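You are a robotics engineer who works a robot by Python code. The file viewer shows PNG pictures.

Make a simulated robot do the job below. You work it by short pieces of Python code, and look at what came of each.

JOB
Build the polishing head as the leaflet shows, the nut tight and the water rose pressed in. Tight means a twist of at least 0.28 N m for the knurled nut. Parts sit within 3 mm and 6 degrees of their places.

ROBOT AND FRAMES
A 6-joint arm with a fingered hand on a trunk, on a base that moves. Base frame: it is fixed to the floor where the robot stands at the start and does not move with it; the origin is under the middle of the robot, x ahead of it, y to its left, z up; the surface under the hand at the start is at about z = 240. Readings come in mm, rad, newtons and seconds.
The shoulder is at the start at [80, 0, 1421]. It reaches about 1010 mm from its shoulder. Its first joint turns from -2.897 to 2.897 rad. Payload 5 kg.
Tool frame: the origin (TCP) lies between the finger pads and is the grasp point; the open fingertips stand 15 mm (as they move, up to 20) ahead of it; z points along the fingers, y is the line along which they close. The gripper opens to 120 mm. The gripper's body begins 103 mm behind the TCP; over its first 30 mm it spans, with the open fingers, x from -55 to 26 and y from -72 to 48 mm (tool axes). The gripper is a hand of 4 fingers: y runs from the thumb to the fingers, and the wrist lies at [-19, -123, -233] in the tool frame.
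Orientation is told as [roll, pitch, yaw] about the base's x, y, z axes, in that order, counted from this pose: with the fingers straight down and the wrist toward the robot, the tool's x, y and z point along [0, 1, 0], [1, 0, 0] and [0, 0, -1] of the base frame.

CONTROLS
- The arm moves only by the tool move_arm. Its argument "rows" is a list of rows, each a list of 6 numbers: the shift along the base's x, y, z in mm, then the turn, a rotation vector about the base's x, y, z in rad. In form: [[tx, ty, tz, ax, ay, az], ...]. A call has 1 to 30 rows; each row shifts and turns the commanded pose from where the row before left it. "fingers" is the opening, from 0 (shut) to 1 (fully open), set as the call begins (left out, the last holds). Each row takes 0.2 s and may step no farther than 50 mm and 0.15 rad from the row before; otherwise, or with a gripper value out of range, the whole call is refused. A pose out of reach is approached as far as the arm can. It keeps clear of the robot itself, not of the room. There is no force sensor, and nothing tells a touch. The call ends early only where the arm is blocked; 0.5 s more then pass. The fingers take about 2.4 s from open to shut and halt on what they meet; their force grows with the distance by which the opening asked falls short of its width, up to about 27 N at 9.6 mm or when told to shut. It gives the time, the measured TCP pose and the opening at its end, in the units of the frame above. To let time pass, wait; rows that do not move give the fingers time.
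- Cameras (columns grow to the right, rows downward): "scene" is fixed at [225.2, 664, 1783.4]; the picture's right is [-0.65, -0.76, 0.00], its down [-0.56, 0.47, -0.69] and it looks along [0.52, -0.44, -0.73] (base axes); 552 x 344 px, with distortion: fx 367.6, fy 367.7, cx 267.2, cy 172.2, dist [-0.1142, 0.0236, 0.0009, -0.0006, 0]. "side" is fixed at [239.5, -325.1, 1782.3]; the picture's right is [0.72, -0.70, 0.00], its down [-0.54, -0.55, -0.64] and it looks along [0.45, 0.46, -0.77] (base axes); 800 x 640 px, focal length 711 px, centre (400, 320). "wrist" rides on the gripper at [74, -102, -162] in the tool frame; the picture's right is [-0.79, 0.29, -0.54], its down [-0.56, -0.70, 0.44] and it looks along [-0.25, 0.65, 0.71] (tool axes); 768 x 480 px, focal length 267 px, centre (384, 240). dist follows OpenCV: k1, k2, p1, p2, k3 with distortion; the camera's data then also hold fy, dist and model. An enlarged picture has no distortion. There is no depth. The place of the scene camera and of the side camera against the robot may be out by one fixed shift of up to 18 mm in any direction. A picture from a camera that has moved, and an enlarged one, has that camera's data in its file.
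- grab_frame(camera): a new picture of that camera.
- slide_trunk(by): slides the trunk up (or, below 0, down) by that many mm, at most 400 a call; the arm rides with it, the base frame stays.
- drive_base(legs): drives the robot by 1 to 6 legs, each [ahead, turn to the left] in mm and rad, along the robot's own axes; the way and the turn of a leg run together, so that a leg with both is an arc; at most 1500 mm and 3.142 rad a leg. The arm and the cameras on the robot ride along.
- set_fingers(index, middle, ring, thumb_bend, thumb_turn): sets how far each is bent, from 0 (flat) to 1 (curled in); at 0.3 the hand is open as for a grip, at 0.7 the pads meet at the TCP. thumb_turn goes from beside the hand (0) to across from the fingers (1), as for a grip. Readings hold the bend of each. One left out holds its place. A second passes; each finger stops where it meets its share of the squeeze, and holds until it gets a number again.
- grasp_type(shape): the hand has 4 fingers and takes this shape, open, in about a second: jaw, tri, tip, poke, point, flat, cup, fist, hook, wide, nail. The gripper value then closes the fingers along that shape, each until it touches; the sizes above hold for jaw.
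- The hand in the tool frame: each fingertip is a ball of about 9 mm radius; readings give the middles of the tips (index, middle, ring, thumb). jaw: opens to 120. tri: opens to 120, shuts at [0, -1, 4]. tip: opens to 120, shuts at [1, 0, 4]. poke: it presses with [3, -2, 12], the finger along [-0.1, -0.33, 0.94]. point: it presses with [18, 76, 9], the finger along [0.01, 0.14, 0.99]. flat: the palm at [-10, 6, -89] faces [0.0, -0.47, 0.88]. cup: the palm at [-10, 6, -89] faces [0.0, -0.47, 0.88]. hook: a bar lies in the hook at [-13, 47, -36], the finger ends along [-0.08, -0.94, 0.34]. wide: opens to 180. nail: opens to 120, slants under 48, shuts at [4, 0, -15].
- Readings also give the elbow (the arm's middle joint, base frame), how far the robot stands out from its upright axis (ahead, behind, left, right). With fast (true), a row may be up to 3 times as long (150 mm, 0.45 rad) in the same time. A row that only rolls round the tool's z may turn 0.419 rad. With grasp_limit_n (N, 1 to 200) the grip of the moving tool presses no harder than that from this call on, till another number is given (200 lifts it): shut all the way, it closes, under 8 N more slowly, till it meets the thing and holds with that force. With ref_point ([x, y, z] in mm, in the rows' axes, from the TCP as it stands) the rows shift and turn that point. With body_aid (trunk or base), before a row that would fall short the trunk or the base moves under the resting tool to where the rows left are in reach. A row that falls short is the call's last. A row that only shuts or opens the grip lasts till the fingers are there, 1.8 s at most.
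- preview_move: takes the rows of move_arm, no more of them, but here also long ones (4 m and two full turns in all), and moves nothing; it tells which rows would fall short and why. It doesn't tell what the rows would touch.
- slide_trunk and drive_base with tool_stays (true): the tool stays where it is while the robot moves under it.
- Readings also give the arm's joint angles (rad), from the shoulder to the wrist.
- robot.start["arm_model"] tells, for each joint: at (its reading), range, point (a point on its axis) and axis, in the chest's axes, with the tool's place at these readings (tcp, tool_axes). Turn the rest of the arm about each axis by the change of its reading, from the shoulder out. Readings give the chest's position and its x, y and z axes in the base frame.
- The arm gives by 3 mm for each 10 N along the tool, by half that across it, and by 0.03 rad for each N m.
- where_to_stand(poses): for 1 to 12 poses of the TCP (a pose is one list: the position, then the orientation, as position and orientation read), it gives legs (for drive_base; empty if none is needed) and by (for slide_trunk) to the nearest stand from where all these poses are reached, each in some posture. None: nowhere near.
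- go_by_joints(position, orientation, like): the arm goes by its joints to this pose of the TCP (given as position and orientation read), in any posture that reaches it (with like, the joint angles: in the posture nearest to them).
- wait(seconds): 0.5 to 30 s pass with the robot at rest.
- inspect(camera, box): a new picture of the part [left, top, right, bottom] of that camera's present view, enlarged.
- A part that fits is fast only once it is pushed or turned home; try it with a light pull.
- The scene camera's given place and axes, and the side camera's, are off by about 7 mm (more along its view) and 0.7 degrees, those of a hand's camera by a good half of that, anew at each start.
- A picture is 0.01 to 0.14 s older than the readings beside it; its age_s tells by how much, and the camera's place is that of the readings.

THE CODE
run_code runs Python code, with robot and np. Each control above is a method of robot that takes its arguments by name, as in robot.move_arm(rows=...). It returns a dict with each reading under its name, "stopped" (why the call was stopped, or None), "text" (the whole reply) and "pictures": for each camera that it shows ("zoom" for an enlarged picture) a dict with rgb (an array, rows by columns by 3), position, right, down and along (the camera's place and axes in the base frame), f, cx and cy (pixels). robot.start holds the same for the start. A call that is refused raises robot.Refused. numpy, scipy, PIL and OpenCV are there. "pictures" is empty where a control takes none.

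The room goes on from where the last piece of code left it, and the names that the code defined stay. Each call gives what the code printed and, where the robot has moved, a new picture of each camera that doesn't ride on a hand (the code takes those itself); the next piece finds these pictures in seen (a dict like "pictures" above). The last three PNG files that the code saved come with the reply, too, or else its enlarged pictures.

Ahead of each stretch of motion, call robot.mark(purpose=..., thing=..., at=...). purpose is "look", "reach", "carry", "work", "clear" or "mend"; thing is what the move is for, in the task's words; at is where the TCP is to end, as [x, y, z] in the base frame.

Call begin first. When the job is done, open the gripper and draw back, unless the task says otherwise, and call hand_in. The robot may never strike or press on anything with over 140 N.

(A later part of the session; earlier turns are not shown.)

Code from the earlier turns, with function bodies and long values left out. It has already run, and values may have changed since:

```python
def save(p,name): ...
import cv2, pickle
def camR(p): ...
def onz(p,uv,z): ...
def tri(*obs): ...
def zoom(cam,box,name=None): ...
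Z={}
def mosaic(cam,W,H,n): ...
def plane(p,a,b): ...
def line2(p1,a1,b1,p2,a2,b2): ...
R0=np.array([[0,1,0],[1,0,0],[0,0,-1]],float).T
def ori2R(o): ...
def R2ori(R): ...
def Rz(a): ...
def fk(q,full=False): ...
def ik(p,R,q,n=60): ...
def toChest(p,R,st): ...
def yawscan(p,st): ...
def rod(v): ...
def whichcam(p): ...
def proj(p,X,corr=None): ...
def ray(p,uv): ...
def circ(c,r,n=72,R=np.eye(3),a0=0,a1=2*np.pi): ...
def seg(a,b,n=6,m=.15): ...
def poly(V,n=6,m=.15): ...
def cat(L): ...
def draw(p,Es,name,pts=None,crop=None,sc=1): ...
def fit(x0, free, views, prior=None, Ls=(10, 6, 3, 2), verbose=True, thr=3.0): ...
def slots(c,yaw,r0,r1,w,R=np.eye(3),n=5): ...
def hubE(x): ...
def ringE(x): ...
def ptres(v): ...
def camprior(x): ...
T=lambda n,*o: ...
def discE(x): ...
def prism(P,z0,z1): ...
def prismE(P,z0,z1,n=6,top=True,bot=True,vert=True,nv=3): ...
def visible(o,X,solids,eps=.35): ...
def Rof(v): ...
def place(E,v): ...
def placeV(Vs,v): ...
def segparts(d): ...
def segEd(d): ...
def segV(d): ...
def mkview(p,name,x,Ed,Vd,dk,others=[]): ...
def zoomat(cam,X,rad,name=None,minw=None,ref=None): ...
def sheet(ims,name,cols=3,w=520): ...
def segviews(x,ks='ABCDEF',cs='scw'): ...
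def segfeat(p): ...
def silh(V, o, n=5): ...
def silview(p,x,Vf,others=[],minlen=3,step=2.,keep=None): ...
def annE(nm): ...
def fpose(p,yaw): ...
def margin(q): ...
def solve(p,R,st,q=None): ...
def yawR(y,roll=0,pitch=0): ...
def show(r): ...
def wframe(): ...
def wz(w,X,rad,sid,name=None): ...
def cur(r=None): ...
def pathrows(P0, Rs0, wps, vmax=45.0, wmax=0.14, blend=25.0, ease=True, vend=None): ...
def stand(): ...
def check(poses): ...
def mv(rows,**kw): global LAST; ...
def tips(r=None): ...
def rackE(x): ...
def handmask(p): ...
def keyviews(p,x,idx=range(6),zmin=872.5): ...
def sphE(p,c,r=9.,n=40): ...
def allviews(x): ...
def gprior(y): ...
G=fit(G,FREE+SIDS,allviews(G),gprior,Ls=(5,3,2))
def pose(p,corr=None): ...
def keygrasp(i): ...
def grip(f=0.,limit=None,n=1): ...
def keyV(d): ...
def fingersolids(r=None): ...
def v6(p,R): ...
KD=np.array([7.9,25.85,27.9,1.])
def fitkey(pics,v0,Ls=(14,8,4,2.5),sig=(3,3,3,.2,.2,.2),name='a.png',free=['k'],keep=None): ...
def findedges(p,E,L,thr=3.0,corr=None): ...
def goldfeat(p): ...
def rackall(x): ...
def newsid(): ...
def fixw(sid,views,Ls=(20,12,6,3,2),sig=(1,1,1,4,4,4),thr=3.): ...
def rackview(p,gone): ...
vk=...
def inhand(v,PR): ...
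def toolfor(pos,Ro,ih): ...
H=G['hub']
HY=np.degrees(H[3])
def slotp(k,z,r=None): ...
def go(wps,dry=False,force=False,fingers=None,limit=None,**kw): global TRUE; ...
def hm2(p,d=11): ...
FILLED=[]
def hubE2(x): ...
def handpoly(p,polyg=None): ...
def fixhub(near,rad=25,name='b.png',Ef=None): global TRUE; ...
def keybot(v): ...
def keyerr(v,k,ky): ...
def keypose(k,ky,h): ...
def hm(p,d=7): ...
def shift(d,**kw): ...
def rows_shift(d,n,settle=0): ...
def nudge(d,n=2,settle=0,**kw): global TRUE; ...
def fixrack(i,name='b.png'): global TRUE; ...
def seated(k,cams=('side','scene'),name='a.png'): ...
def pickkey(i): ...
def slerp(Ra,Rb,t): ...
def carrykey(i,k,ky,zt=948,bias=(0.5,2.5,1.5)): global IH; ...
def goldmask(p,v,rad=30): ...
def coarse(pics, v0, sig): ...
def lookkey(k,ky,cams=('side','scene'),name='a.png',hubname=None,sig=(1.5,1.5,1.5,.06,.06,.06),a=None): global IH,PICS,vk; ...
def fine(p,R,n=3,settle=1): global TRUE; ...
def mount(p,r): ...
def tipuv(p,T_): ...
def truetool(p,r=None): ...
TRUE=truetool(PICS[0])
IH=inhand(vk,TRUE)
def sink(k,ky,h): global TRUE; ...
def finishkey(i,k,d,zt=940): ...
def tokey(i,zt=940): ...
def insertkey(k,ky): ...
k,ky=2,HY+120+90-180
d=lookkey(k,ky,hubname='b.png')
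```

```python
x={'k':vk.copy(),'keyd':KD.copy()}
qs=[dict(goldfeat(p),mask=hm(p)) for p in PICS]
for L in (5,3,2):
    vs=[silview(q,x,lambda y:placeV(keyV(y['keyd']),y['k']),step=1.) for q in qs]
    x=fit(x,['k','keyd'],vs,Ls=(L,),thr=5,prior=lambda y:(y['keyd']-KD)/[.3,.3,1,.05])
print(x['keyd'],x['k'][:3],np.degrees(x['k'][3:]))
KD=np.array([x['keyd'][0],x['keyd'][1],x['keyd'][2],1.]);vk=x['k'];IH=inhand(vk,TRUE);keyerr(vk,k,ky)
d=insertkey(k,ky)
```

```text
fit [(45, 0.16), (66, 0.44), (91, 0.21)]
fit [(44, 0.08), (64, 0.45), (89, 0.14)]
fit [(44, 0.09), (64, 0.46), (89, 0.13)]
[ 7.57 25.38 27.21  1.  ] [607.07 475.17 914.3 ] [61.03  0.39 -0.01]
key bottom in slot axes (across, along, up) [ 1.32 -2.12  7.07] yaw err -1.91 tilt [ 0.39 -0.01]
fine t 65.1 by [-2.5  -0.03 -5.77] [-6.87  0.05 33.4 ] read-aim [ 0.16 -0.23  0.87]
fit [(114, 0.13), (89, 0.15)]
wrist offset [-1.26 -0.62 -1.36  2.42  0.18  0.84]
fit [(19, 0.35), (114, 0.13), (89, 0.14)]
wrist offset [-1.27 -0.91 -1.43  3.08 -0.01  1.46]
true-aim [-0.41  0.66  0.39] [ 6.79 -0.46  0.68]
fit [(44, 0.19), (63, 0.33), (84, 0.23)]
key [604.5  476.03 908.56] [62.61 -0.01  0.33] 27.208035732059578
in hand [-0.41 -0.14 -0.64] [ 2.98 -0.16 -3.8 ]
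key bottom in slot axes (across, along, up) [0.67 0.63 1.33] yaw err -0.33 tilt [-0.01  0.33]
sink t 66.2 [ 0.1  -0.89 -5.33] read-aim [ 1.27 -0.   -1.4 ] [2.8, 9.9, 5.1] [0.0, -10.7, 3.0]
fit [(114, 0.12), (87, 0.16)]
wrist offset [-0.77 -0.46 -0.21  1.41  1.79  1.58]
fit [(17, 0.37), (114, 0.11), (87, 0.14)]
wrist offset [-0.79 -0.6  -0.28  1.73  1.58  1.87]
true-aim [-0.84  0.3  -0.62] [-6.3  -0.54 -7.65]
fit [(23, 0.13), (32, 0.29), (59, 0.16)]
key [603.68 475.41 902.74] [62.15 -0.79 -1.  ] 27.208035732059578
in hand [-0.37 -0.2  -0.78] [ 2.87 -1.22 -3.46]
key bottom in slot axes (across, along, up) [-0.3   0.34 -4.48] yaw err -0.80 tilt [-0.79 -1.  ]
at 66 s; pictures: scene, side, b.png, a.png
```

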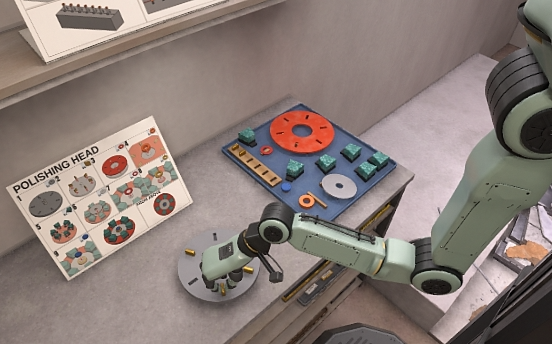

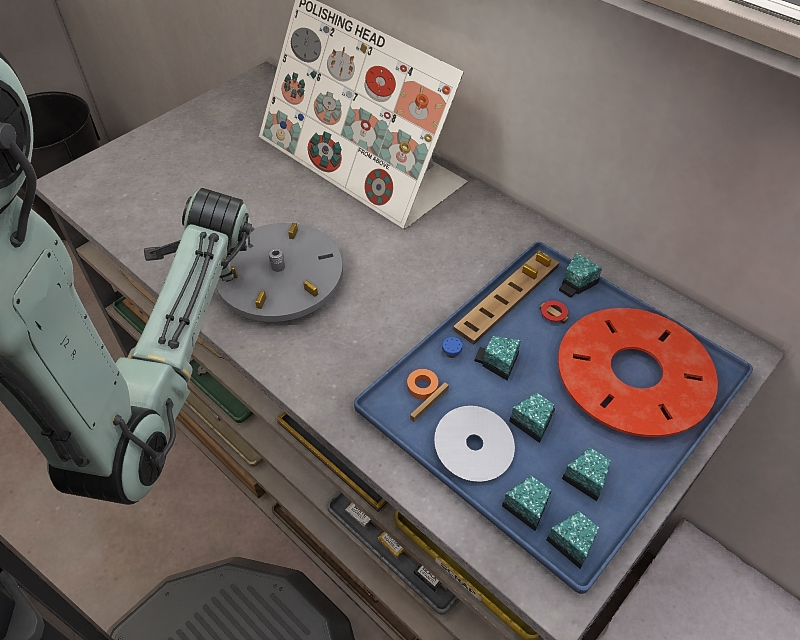

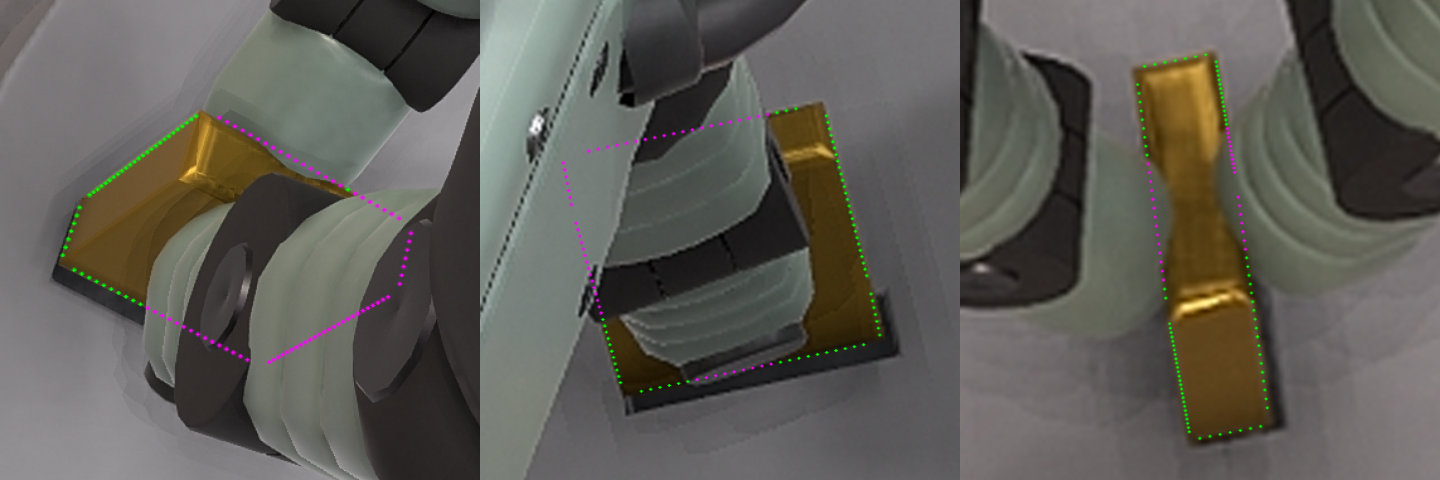

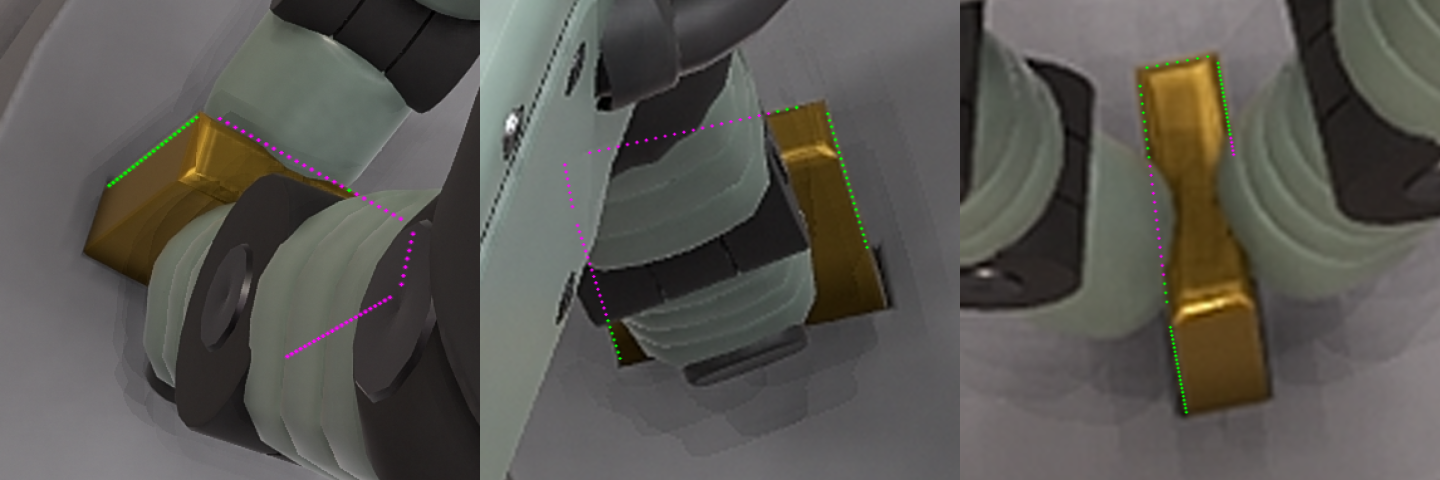

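```python
finishkey(3,k,[0,0,-5.0]);tokey(4,zt=948);seated(2,name='c.png')
IH0=(np.array([0,-.6,-1.0]),rod(np.radians([2.8,-.3,-5.3]))@R0.T)
pickkey(4)
k,ky=1,HY+60+90-180
carrykey(4,k,ky,zt=952,bias=(1,2,0))
d=lookkey(k,ky)
```

```text
t 66.9 read [605.2, 475.7, 897.1] aim [603.48 475.8  895.37] [2.8, 9.9, 5.1] [0.0, -10.7, 3.0]
grip t 68.6 gap 23.0 [[1.4, 19.3, 4.9], [-11.8, -6.4, -57.8], [-32.8, -8.4, -66.5], [-0.8, -21.0, 3.0]] [605.0, 475.7, 897.2]
n 15 t 72.3 at [991.2 123.8 906. ] read-aim [1.58 0.55 2.33] [-2.05  0.89  2.04] gap 23.2
fit [(100, 0.2), (12, 0.1), (9, 0.12)]
wrist offset [-1.05 -0.71 -0.38 -0.39  0.32 -0.85]
fit [(13, 0.31), (100, 0.19), (12, 0.3), (12, 0.19), (9, 0.14)]
wrist offset [-0.9  -0.69 -0.06 -0.09  1.67 -0.47]
true-aim [1.55 1.97 1.36] [-0.96  2.25  2.59]
fit [(0, None), (61, 0.13)]
key [604.75 475.3  896.37] [241.7   -1.05   0.47] 27.208035732059578
n 4 t 73.3 at [991.1 125.1 884.5] read-aim [0.48 0.85 0.83] [-2.05  0.89  2.04] gap 23.2
grip t 75.3 gap 3.6 [[3.4, 10.9, 4.6], [-10.6, -4.9, -66.8], [-32.6, -6.5, -74.3], [0.0, -12.0, 3.6]] [991.2, 124.8, 884.6]
n 15 t 79.3 at [677.1 519.3 911.1] read-aim [-0.44 -4.02 -0.66] [-5.62 -3.21  0.06] gap 4.5
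fit [(94, 0.17), (66, 0.24)]
wrist offset [-0.51 -0.36 -0.16  2.27  1.72 -1.86]
fit [(24, 0.48), (95, 0.21), (66, 0.23)]
wrist offset [-1.29 -0.98 -0.08  3.18  0.79  1.62]
true-aim [-2.63 -3.31 -0.4 ] [-0.55 -2.07 -0.48]
fit [(48, 0.05), (64, 0.12)]
key [674.07 520.54 911.52] [ 1.92  0.17 -0.85] 27.208035732059578
in hand [ 0.49 -0.86 -0.19] [ 2.06 -0.12 -4.3 ]
key bottom in slot axes (across, along, up) [-1.45 -0.65  4.29] yaw err -1.02 tilt [ 0.17 -0.85]
at 79 s; pictures: scene, side, c.png, a.png
```

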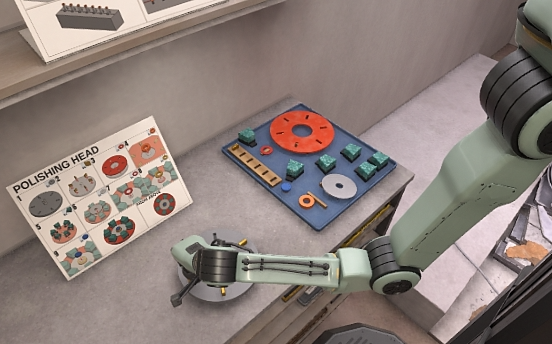

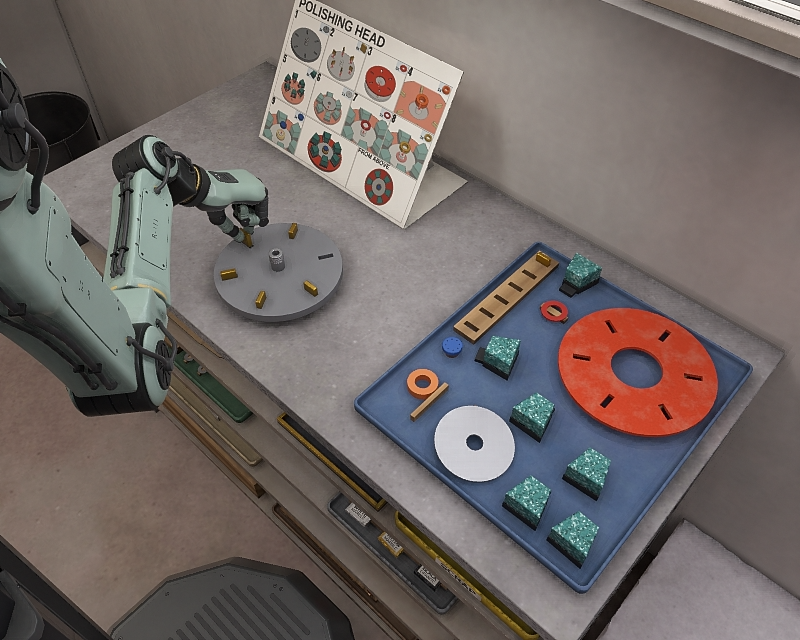

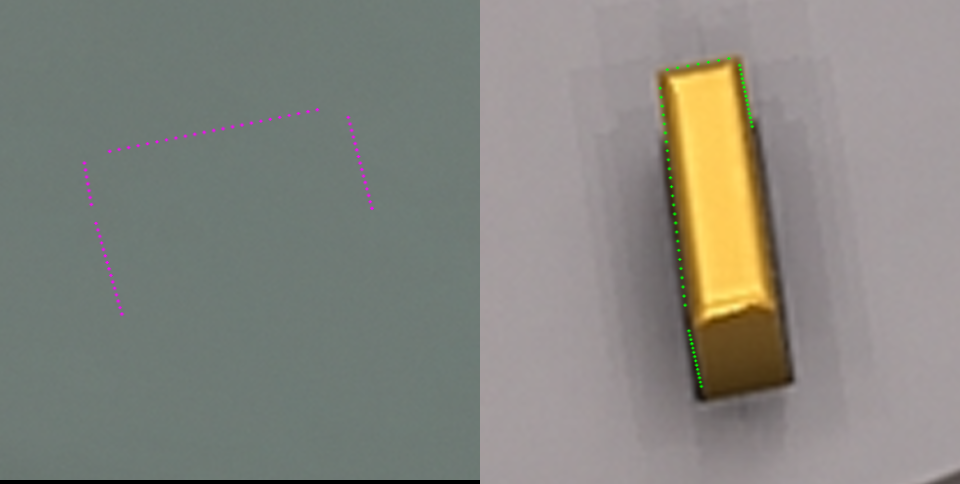

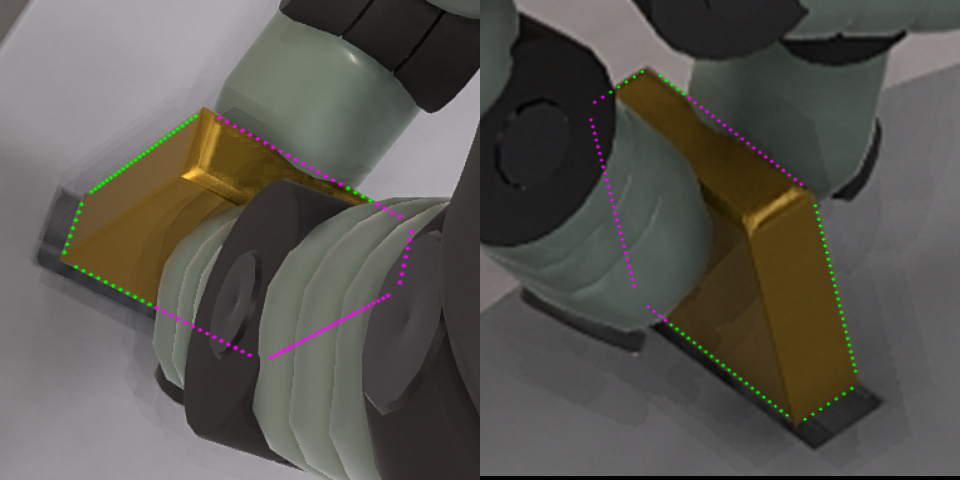

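```python
def postE(x): return cat([circ(x['post'],x['postd'][0],24),circ(x['post'],x['postd'][1],24,a0=0,a1=2*np.pi)])
def boreE(x): return circ(x['post'],x['postd'][0],24)
xp=fit({'post':[H[0],H[1],914.8],'postd':[6.3,11.]},['post','postd'],[(Z['s_post'],boreE),(Z['c_hub'],boreE)],Ls=(4,2),prior=lambda y:[(y['postd'][1]-11)]);print(xp,H)
G.update(xp)
draw(Z['s_post'],[postE(G),circ(H[:3],12,30)],'c.png',crop=(320,220,470,410),sc=4)
_h2=hubE2
def hubE2(x): return cat([_h2(x),boreE(x)])
d=insertkey(k,ky)
```

```text
fit [(24, 0.16), (24, 0.13)]
{'post': array([680.25, 436.48, 914.28]), 'postd': array([ 6.46, 11.  ])} [680.25 436.5  880.02   0.57]
fine t 80.4 by [ 1.83  0.82 -3.  ] [-3.17 14.88 17.82] read-aim [ 1.86  1.77 -0.97]
fit [(103, 0.16), (77, 0.16)]
wrist offset [-0.49 -0.12  0.23 -0.8  -0.03 -1.46]
fit [(19, 0.58), (103, 0.19), (78, 0.22)]
wrist offset [-1.15 -0.59  0.11 -0.4  -1.25  1.42]
true-aim [ 0.48  1.36 -0.92] [ 3.62 -2.23  3.94]
fit [(47, 0.06), (62, 0.07)]
key [676.03 522.86 908.18] [ 3.33  0.49 -0.23] 27.208035732059578
in hand [ 0.64 -1.17 -0.77] [ 1.96  0.17 -4.46]
key bottom in slot axes (across, along, up) [0.33 1.74 0.95] yaw err 0.39 tilt [ 0.49 -0.23]
fine t 81.0 by [-0.15 -1.53  0.05] [-8.55  3.96 -6.74] read-aim [ 3.03  1.54 -1.1 ]
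fit [(102, 0.17), (74, 0.2)]
wrist offset [-0.57 -0.11  0.22 -0.73  0.35 -1.62]
fit [(22, 0.65), (102, 0.19), (74, 0.23)]
wrist offset [-1.23 -0.6   0.12 -0.07 -1.14  0.94]
true-aim [ 0.38  0.23 -0.43] [ 2.05  1.51 -1.41]
fit [(48, 0.06), (63, 0.1)]
key [676.25 521.6  907.84] [ 3.16 -0.1   0.1 ] 27.208035732059578
in hand [ 0.67 -1.19 -0.8 ] [ 1.97 -0.04 -4.76]
key bottom in slot axes (across, along, up) [0.33 0.2  0.61] yaw err 0.22 tilt [-0.1  0.1]
sink t 82.1 [-0.37 -0.26 -4.61] read-aim [ 0.81 -0.63  1.73] [2.6, 8.3, 5.0] [0.0, -12.0, 3.6]
fit [(101, 0.17), (73, 0.18)]
wrist offset [-0.54 -1.58 -0.38 -0.36 -1.54 -3.99]
fit [(17, 0.65), (101, 0.16), (73, 0.18)]
wrist offset [-0.59 -1.67 -0.41 -0.08 -2.09 -4.25]
true-aim [ 1.22 -0.25  0.85] [-2.71  1.64 -1.79]
fit [(27, 0.07), (32, 0.06), (13, 0.71)]
key [676.76 521.27 903.97] [3.55 0.22 0.57] 27.208035732059578
in hand [ 0.84 -1.55 -0.7 ] [ 2.44  0.35 -5.47]
key bottom in slot axes (across, along, up) [ 0.6  -0.   -3.25] yaw err 0.61 tilt [0.22 0.57]
at 82 s; pictures: scene, side, c.png, b.png, a.png
```

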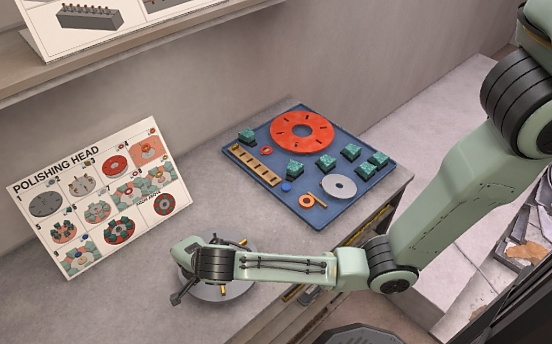

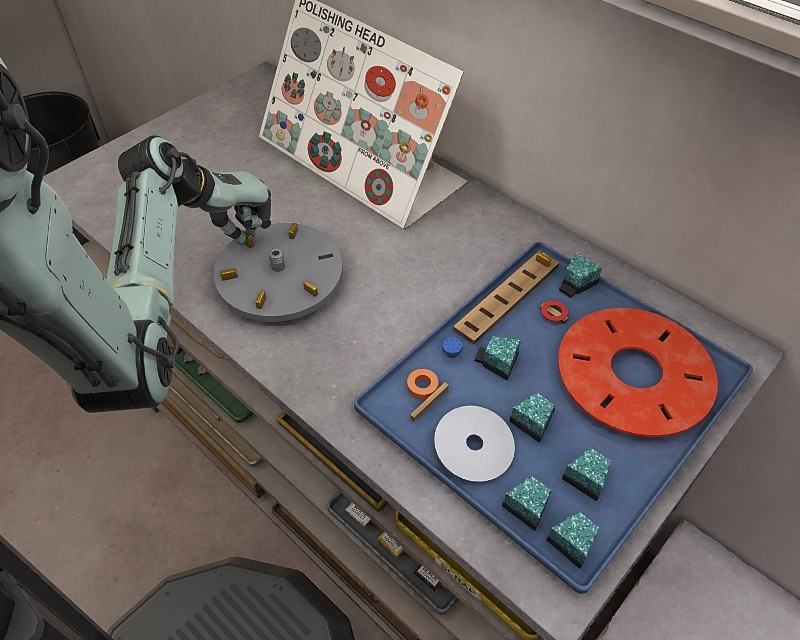

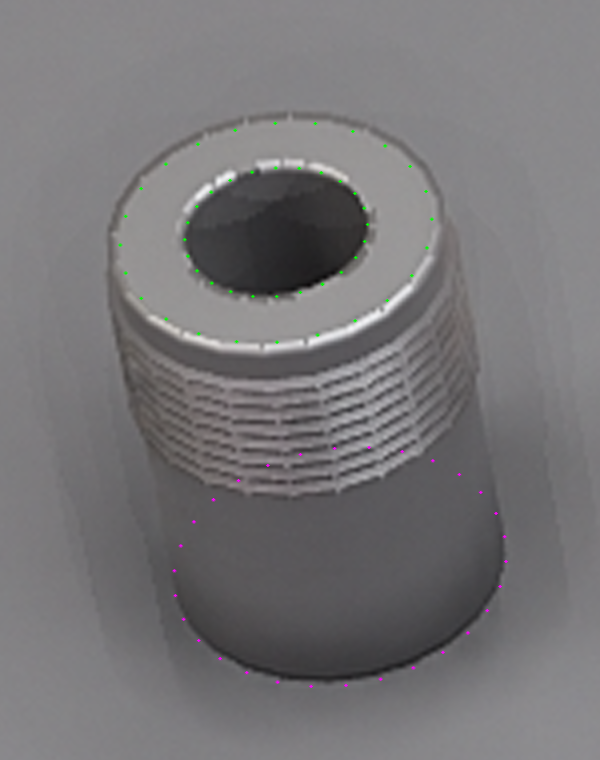

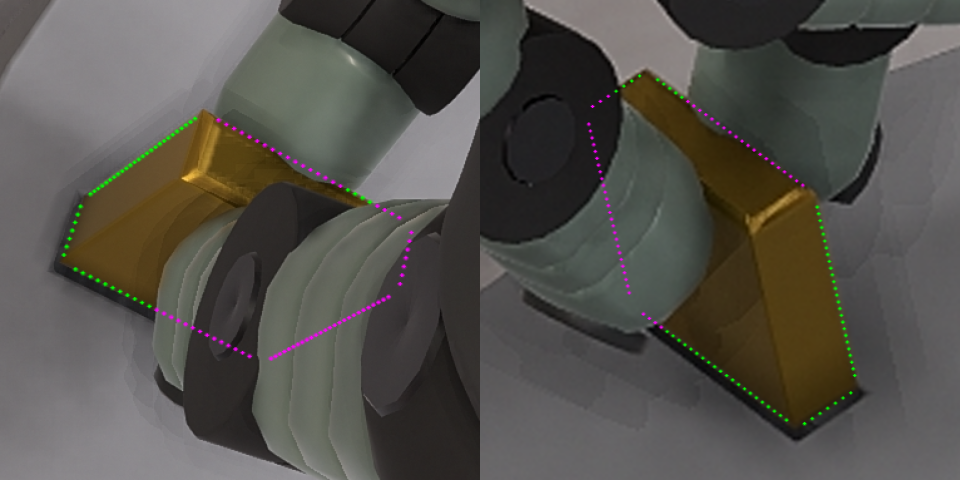

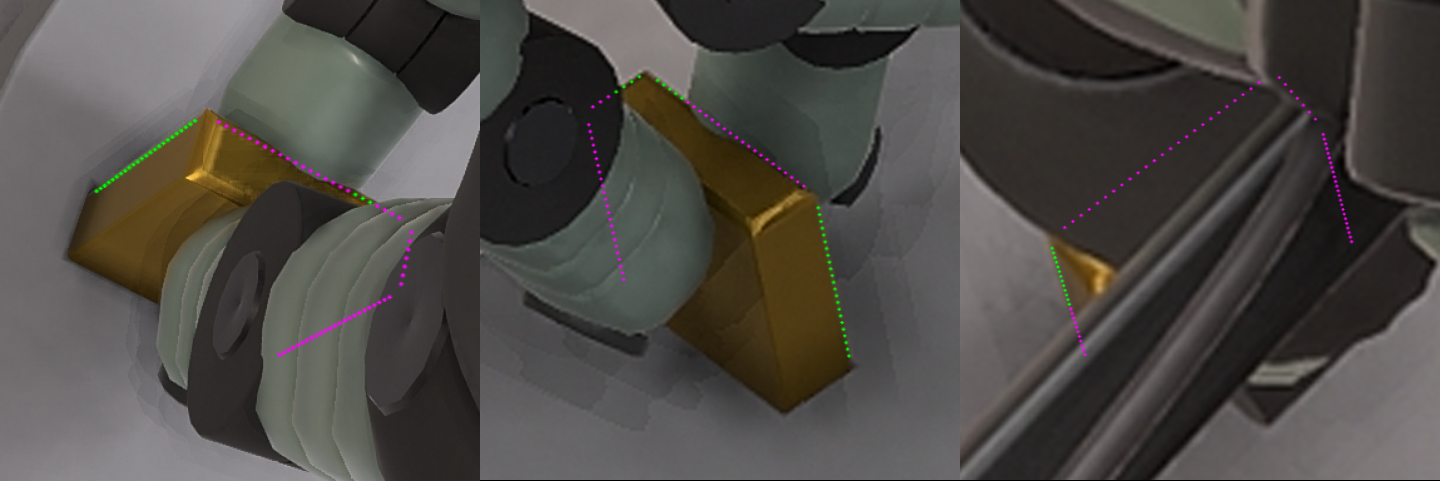

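```python
finishkey(4,k,[0,0,-4.0]);tokey(5,zt=946);seated(1,name='c.png')
pickkey(5)
k,ky=5,HY+300+90-360
carrykey(5,k,ky,zt=936,bias=(1,2,0))
d=lookkey(k,ky)
```

```text
t 82.8 read [678.7, 520.6, 895.9] aim [678.3  520.38 895.72] [2.6, 8.3, 5.0] [0.0, -12.0, 3.6]
grip t 84.5 gap 23.3 [[1.7, 20.2, 5.3], [-12.0, -3.5, -56.8], [-33.0, -8.3, -65.9], [-0.2, -20.0, 3.3]] [678.7, 520.4, 896.1]
n 15 t 88.1 at [1029.5  125.   904.1] read-aim [-0.08 -0.26  0.45] [-2.9  -2.14 -5.97] gap 23.4
fit [(96, 0.12), (12, 0.09)]
wrist offset [-0.64 -0.28 -1.46  1.62  2.43 -2.55]
fit [(15, 0.3), (96, 0.15), (12, 0.28), (12, 0.19)]
wrist offset [-0.7  -0.37 -0.87  2.99  2.58 -3.23]
true-aim [-0.34  0.68  0.12] [ 0.51 -0.85 -5.48]
fit [(0, None), (59, 0.07)]
key [675.97 520.88 896.42] [182.8    0.03  -0.06] 27.208035732059578
n 4 t 89.4 at [1032.7  126.1  884.7] read-aim [ 2.12 -0.16  1.05] [-2.79 -4.15  3.03] gap 23.4
grip t 90.7 gap 5.2 [[2.6, 8.9, 4.8], [-11.8, -4.9, -58.2], [-33.0, -8.2, -68.8], [0.1, -13.1, 2.7]] [1032.9, 126.3, 884.1]
n 12 t 93.9 at [760.5 400.1 913.1] read-aim [ 3.25 -0.31  1.34] [-4.55 -2.44  6.93] gap 4.0
fit [(140, 0.16), (54, 0.27)]
wrist offset [-0.84  0.62  0.16 -2.77  1.74  3.55]
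fit [(4, 0.22), (141, 0.17), (54, 0.23)]
wrist offset [-1.06  0.69  0.14 -2.84  1.51  1.66]
true-aim [2.13 0.76 1.69] [-5.13  0.64  7.54]
fit [(47, 0.11), (44, 0.8), (78, 0.17)]
key [759.   400.06 914.76] [63.44 -0.64  1.2 ] 27.208035732059578
in hand [-0.25 -1.08 -1.36] [ 3.67  0.55 -5.34]
key bottom in slot axes (across, along, up) [ 2.84 -1.38  7.54] yaw err 0.49 tilt [-0.64  1.2 ]
at 94 s; pictures: scene, side, c.png, a.png
```

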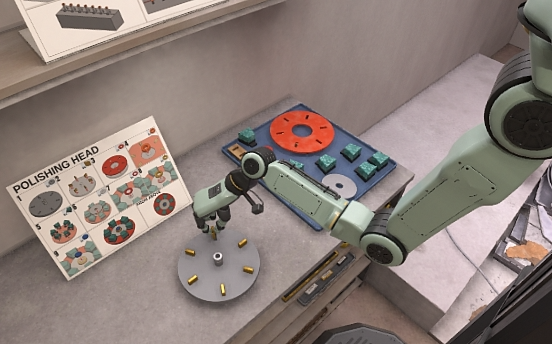

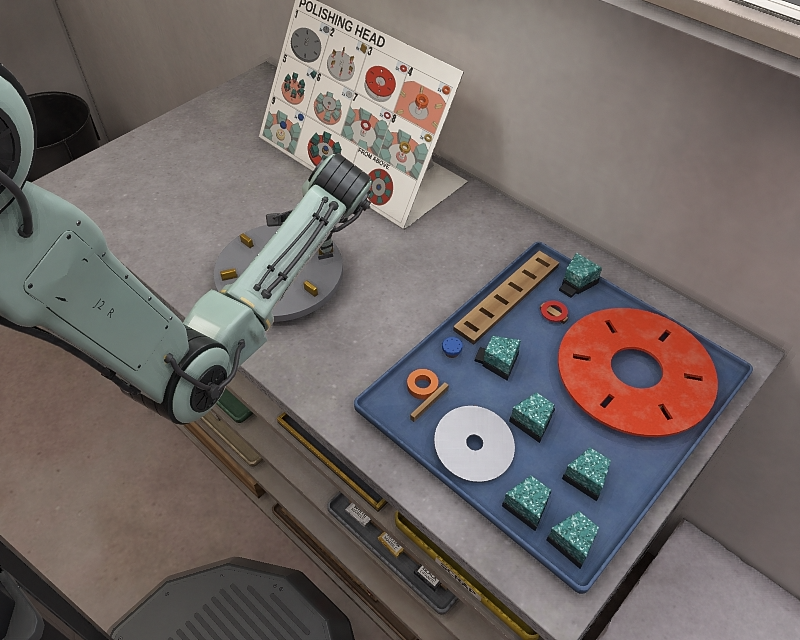

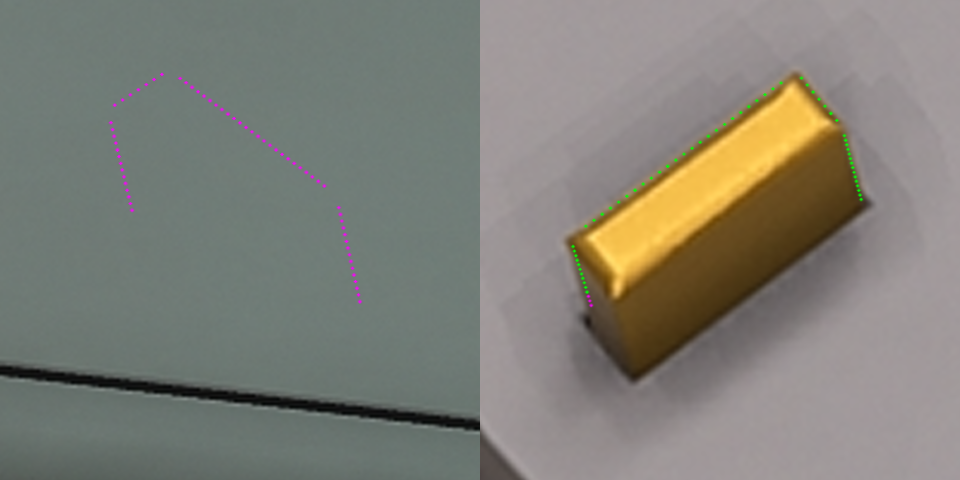

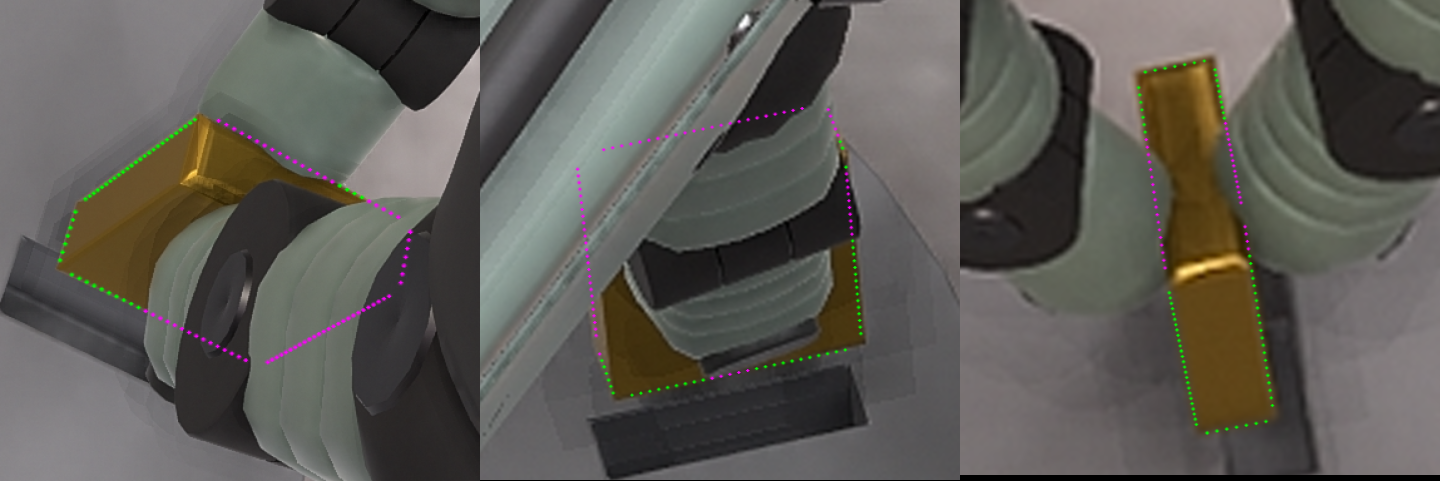

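```python
d=insertkey(k,ky)
```

```text
fine t 94.8 by [-3.06 -2.2  -6.21] [ 11.08 -21.    -8.6 ] read-aim [-0.83 -0.06 -0.34]
fit [(137, 0.18), (48, 0.25)]
wrist offset [-0.7   1.32  0.15 -4.08  0.51  1.93]
fit [(1, 0.03), (137, 0.2), (48, 0.2)]
wrist offset [-0.83  1.26  0.09 -3.68  0.35  1.  ]
true-aim [-1.11  0.95 -0.25] [ 5.05 -3.07  0.08]
fit [(48, 0.15), (50, 0.72), (78, 0.28)]
key [755.14 398.91 908.19] [62.8   0.18  1.59] 27.208035732059578
in hand [-0.48 -0.81 -1.25] [ 4.64  2.02 -5.14]
key bottom in slot axes (across, along, up) [0.32 1.87 0.97] yaw err -0.15 tilt [0.18 1.59]
fine t 95.4 by [ 0.8  -1.06  0.04] [ -3.07 -27.67   2.54] read-aim [ 0.68 -0.36  0.47]
fit [(132, 0.19), (48, 0.24)]
wrist offset [-0.03  0.79 -1.04 -2.23 -0.26  0.63]
fit [(1, 0.04), (132, 0.21), (49, 0.15)]
wrist offset [-0.16  0.81 -1.07 -2.07 -0.36 -0.58]
true-aim [ 0.21  0.77 -0.1 ] [-5.18 -2.96 -4.04]
fit [(47, 0.19), (61, 0.66), (79, 0.21)]
key [755.64 398.52 908.05] [62.17 -0.15 -0.61] 27.208035732059578
in hand [-0.14 -1.16 -1.21] [ 4.3   1.69 -4.61]
key bottom in slot axes (across, along, up) [0.54 0.26 0.82] yaw err -0.77 tilt [-0.15 -0.61]
sink t 96.5 [ 0.25 -0.65 -4.82] read-aim [ 0.63 -1.37  0.69] [2.6, 8.9, 4.8] [1.1, -12.9, 2.9]
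fit [(131, 0.17), (47, 0.23)]
wrist offset [-1.22  0.29 -0.93 -2.49 -0.58  2.1 ]
fit [(0, None), (131, 0.18), (47, 0.15)]
wrist offset [-1.26  0.23 -0.98 -2.26 -0.75  2.11]
true-aim [-1.32 -0.56 -0.57] [ 7.82 -0.73  2.45]
fit [(25, 0.18), (23, 1.62), (48, 0.28)]
key [754.15 397.16 903.04] [62.91  1.1  -2.32] 27.208035732059578
in hand [ 0.16 -1.47 -1.62] [ 2.62  0.01 -4.48]
key bottom in slot axes (across, along, up) [-0.46  0.51 -4.16] yaw err -0.04 tilt [ 1.1  -2.32]
at 97 s; pictures: scene, side, b.png, a.png
```

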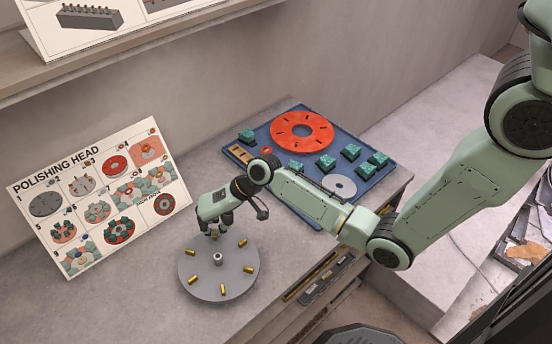

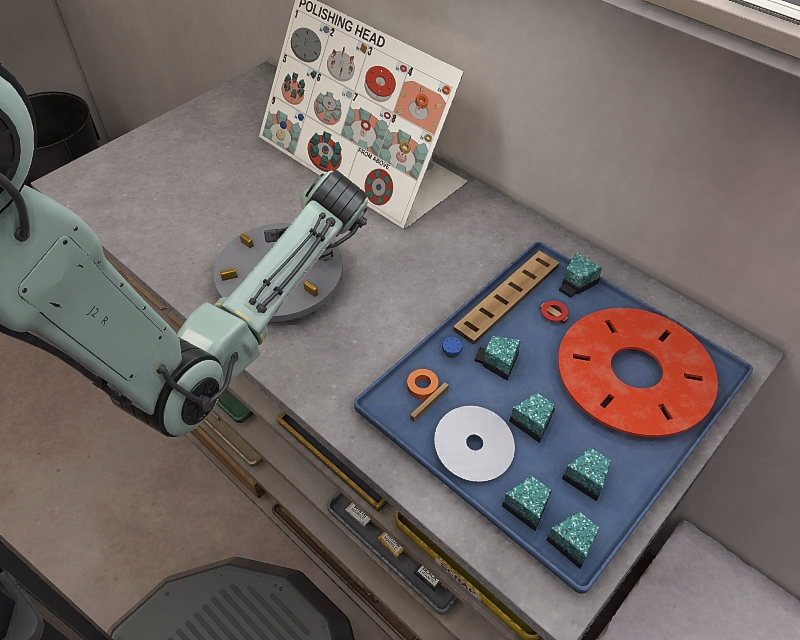

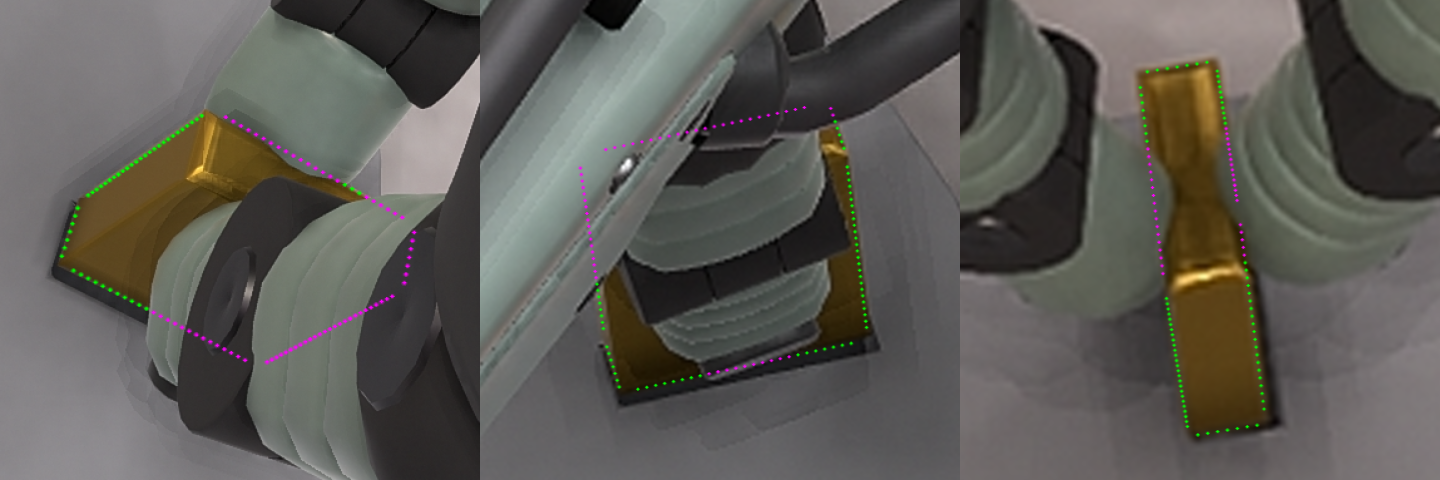

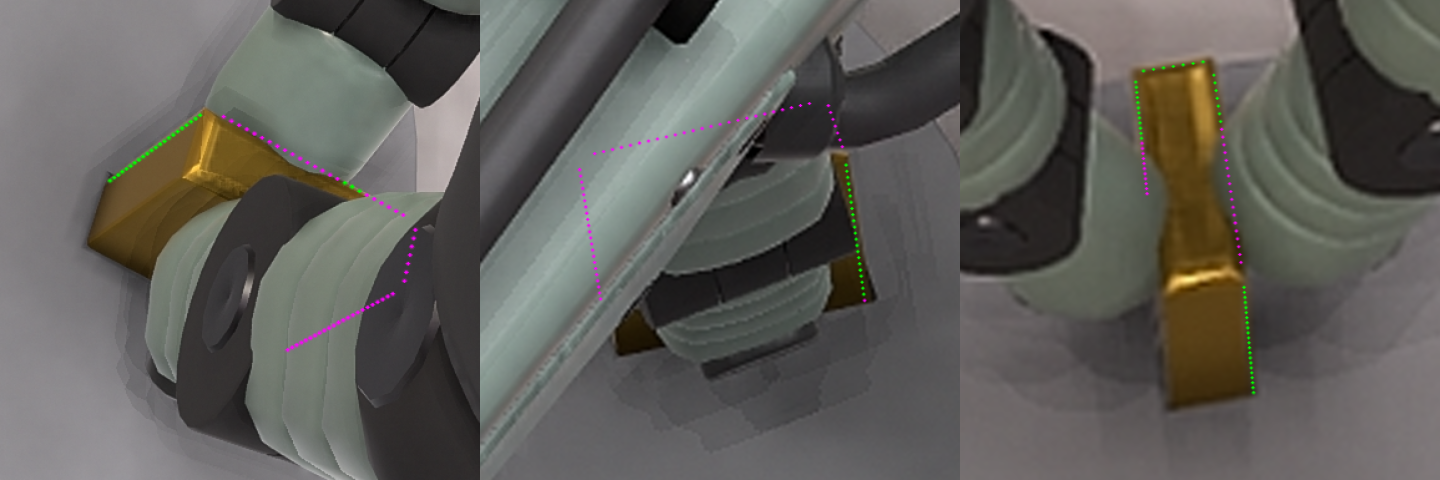

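```python
finishkey(5,k,[0,0,-4.8])
RG=G['ring'].copy();RY=np.degrees(RG[3]);print(RY)
def ringgrasp(h=0): R=yawR(RY);return RG[:3]-79.6*R[:,1]+[0,0,-3.5+5.+h],R
robot.mark(purpose='reach',thing='red ring',at=list(ringgrasp()[0]))
p,R=ringgrasp(42);P0,Ra=TRUE
go([(P0+[0,0,18],Ra),(np.r_[P0[:2]*.95+p[:2]*.05,940],slerp(Ra,R,.06)),(np.r_[P0[:2]*.06+p[:2]*.94,940],slerp(Ra,R,.96)),(p,R)],blend=20,fingers=.8)
LAST=robot.grasp_type(shape='tri');print(LAST['fingertips'],LAST['finger_gap'])
def fixon(Ef,spots,name='b.png',maskf=None,Ls=(8,4)):
    global TRUE
    w=wframe();sid=newsid();ps=[wz(w,X,r_,sid) for X,r_ in spots]
    for p in ps: p['mask']=(maskf or (lambda p:hm(p,11)&handpoly(p)))(p)
    fixw(sid,[(ps[0],Ef)],Ls=Ls);fixw(sid,[(p,Ef) for p in ps],Ls=(4,3,2))
    old=TRUE;TRUE=truetool(ps[0]);print('true-aim',TRUE[0]-old[0],cv2.Rodrigues(TRUE[1]@old[1].T)[0].ravel()*1000)
    if name: sheet([draw(p,[Ef(G)],None) for p in ps[:2]],name,cols=2,w=700)
    return ps
ps=fixon(ringE,[(RG[:3]+[-40,30,0],130),(RG[:3]+[-50,40,0],70)])
KV={}
for j in range(6): KV[j]=seated(j,name=None)
save(wframe(),'a.png')
```

```text
t 97.3 read [755.6, 398.7, 896.6] aim [755.15 398.42 894.75] [2.6, 8.9, 4.8] [1.1, -12.9, 2.9]
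grip t 98.8 gap 28.4 [[0.7, 21.2, 4.8], [-11.0, -4.9, -58.1], [-33.4, -8.0, -66.1], [-0.1, -23.9, 3.6]] [755.7, 397.6, 897.4]
2.908466208164565
n 15 t 102.4 at [ 869.3 -129.2  921.5] read-aim [ 1.34 -2.66 -0.74] [2.74 5.15 2.23] gap 95.5
[[10.7, 68.8, 3.9], [-12.1, 61.5, 6.2], [-33.4, -8.0, -66.1], [-0.2, -69.3, 1.8]] 111.7
fit [(125, 0.1)]
wrist offset [-0.15 -0.12 -1.7  -2.22  0.24 -0.62]
fit [(125, 0.09), (89, 0.09)]
wrist offset [-0.22 -0.03 -1.73 -2.82 -0.05 -0.42]
true-aim [ 3.58 -2.78 -1.63] [1.1  5.06 3.42]
fit [(62, 0.17), (62, 0.1)]
key [751.3  482.64 896.61] [122.63   0.68   0.28] 27.208035732059578
fit [(62, 0.13), (58, 0.23)]
key [675.69 520.9  896.64] [182.99   0.37  -0.42] 27.208035732059578
fit [(0, None), (61, 0.15)]
key [604.75 475.3  896.37] [241.69  -1.05   0.47] 27.208035732059578
fit [(0, None), (61, 0.06)]
key [609.   390.04 896.46] [303.15  -0.04   0.05] 27.208035732059578
fit [(62, 0.09), (62, 0.26)]
key [684.4  351.76 896.73] [363.04   0.34  -0.3 ] 27.208035732059578
fit [(59, 0.11), (61, 0.1)]
key [756.01 398.23 896.39] [421.98  -1.34  -0.58] 27.208035732059578
at 103 s; pictures: scene, side, b.png, a.png
```

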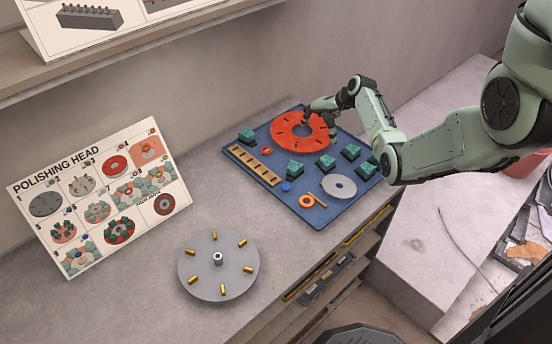

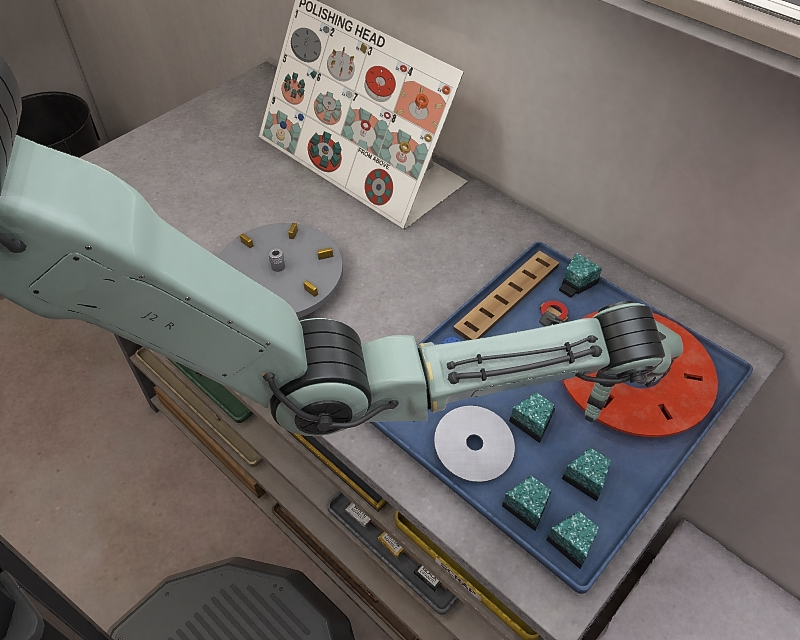

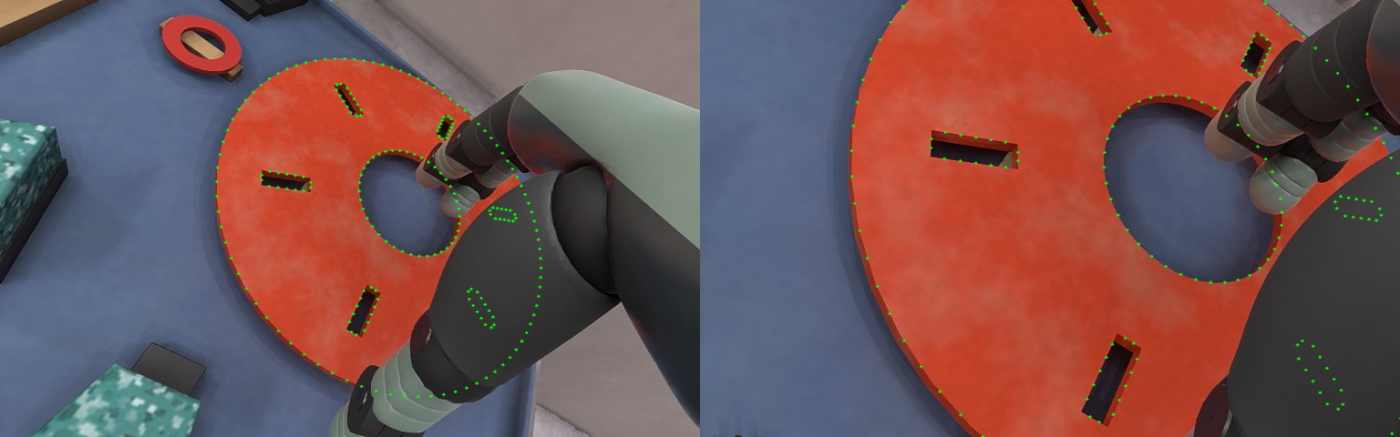

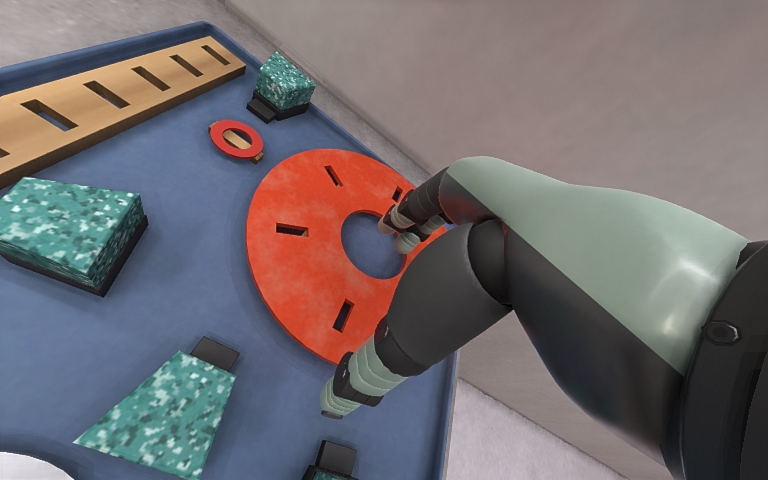

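```python
p,R=ringgrasp(0)
go([(p+[0,0,16],R),(p,R)],vmax=18,blend=8,fingers=95/120)
print(LAST['fingertips'])
ps=fixon(ringE,[(RG[:3]+[-40,30,0],130),(RG[:3]+[-50,40,0],70)],name=None)
T_=np.array(LAST['fingertips'])@TRUE[1].T+TRUE[0];print(T_-RG[:3],np.linalg.norm((T_-RG[:3])[:,:2],axis=1))
w=wframe();wz(w,T_[0],30,'none','a.png');zoomat('scene',TRUE[0],60,'b.png');zoomat('side',TRUE[0],70,'c.png');
```

```text
n 5 t 104.7 at [ 865.2 -125.2  881.8] read-aim [-2.76  1.34  1.56] [-4.   -0.19 -5.76] gap 96.8
[[11.3, 55.7, 5.2], [-11.6, 56.6, 5.5], [-32.8, -7.8, -65.2], [-0.4, -58.2, 3.6]]
fit [(112, 0.15)]
wrist offset [-0.92  0.03 -1.97 -0.82 -0.93  0.23]
fit [(105, 0.09), (78, 0.08)]
wrist offset [-0.98 -0.   -1.12 -1.9   1.45  1.03]
true-aim [-1.87  1.53  0.25] [-4.11 -1.65 -4.89]
[[ -26.24   11.31   -3.41]
 [ -24.29  -11.53   -3.62]
 [ -87.77  -35.37   67.08]
 [-139.49   -5.59   -1.93]] [ 28.57  26.89  94.62 139.6 ]
at 105 s; pictures: scene, side, a.png, b.png, c.png
```

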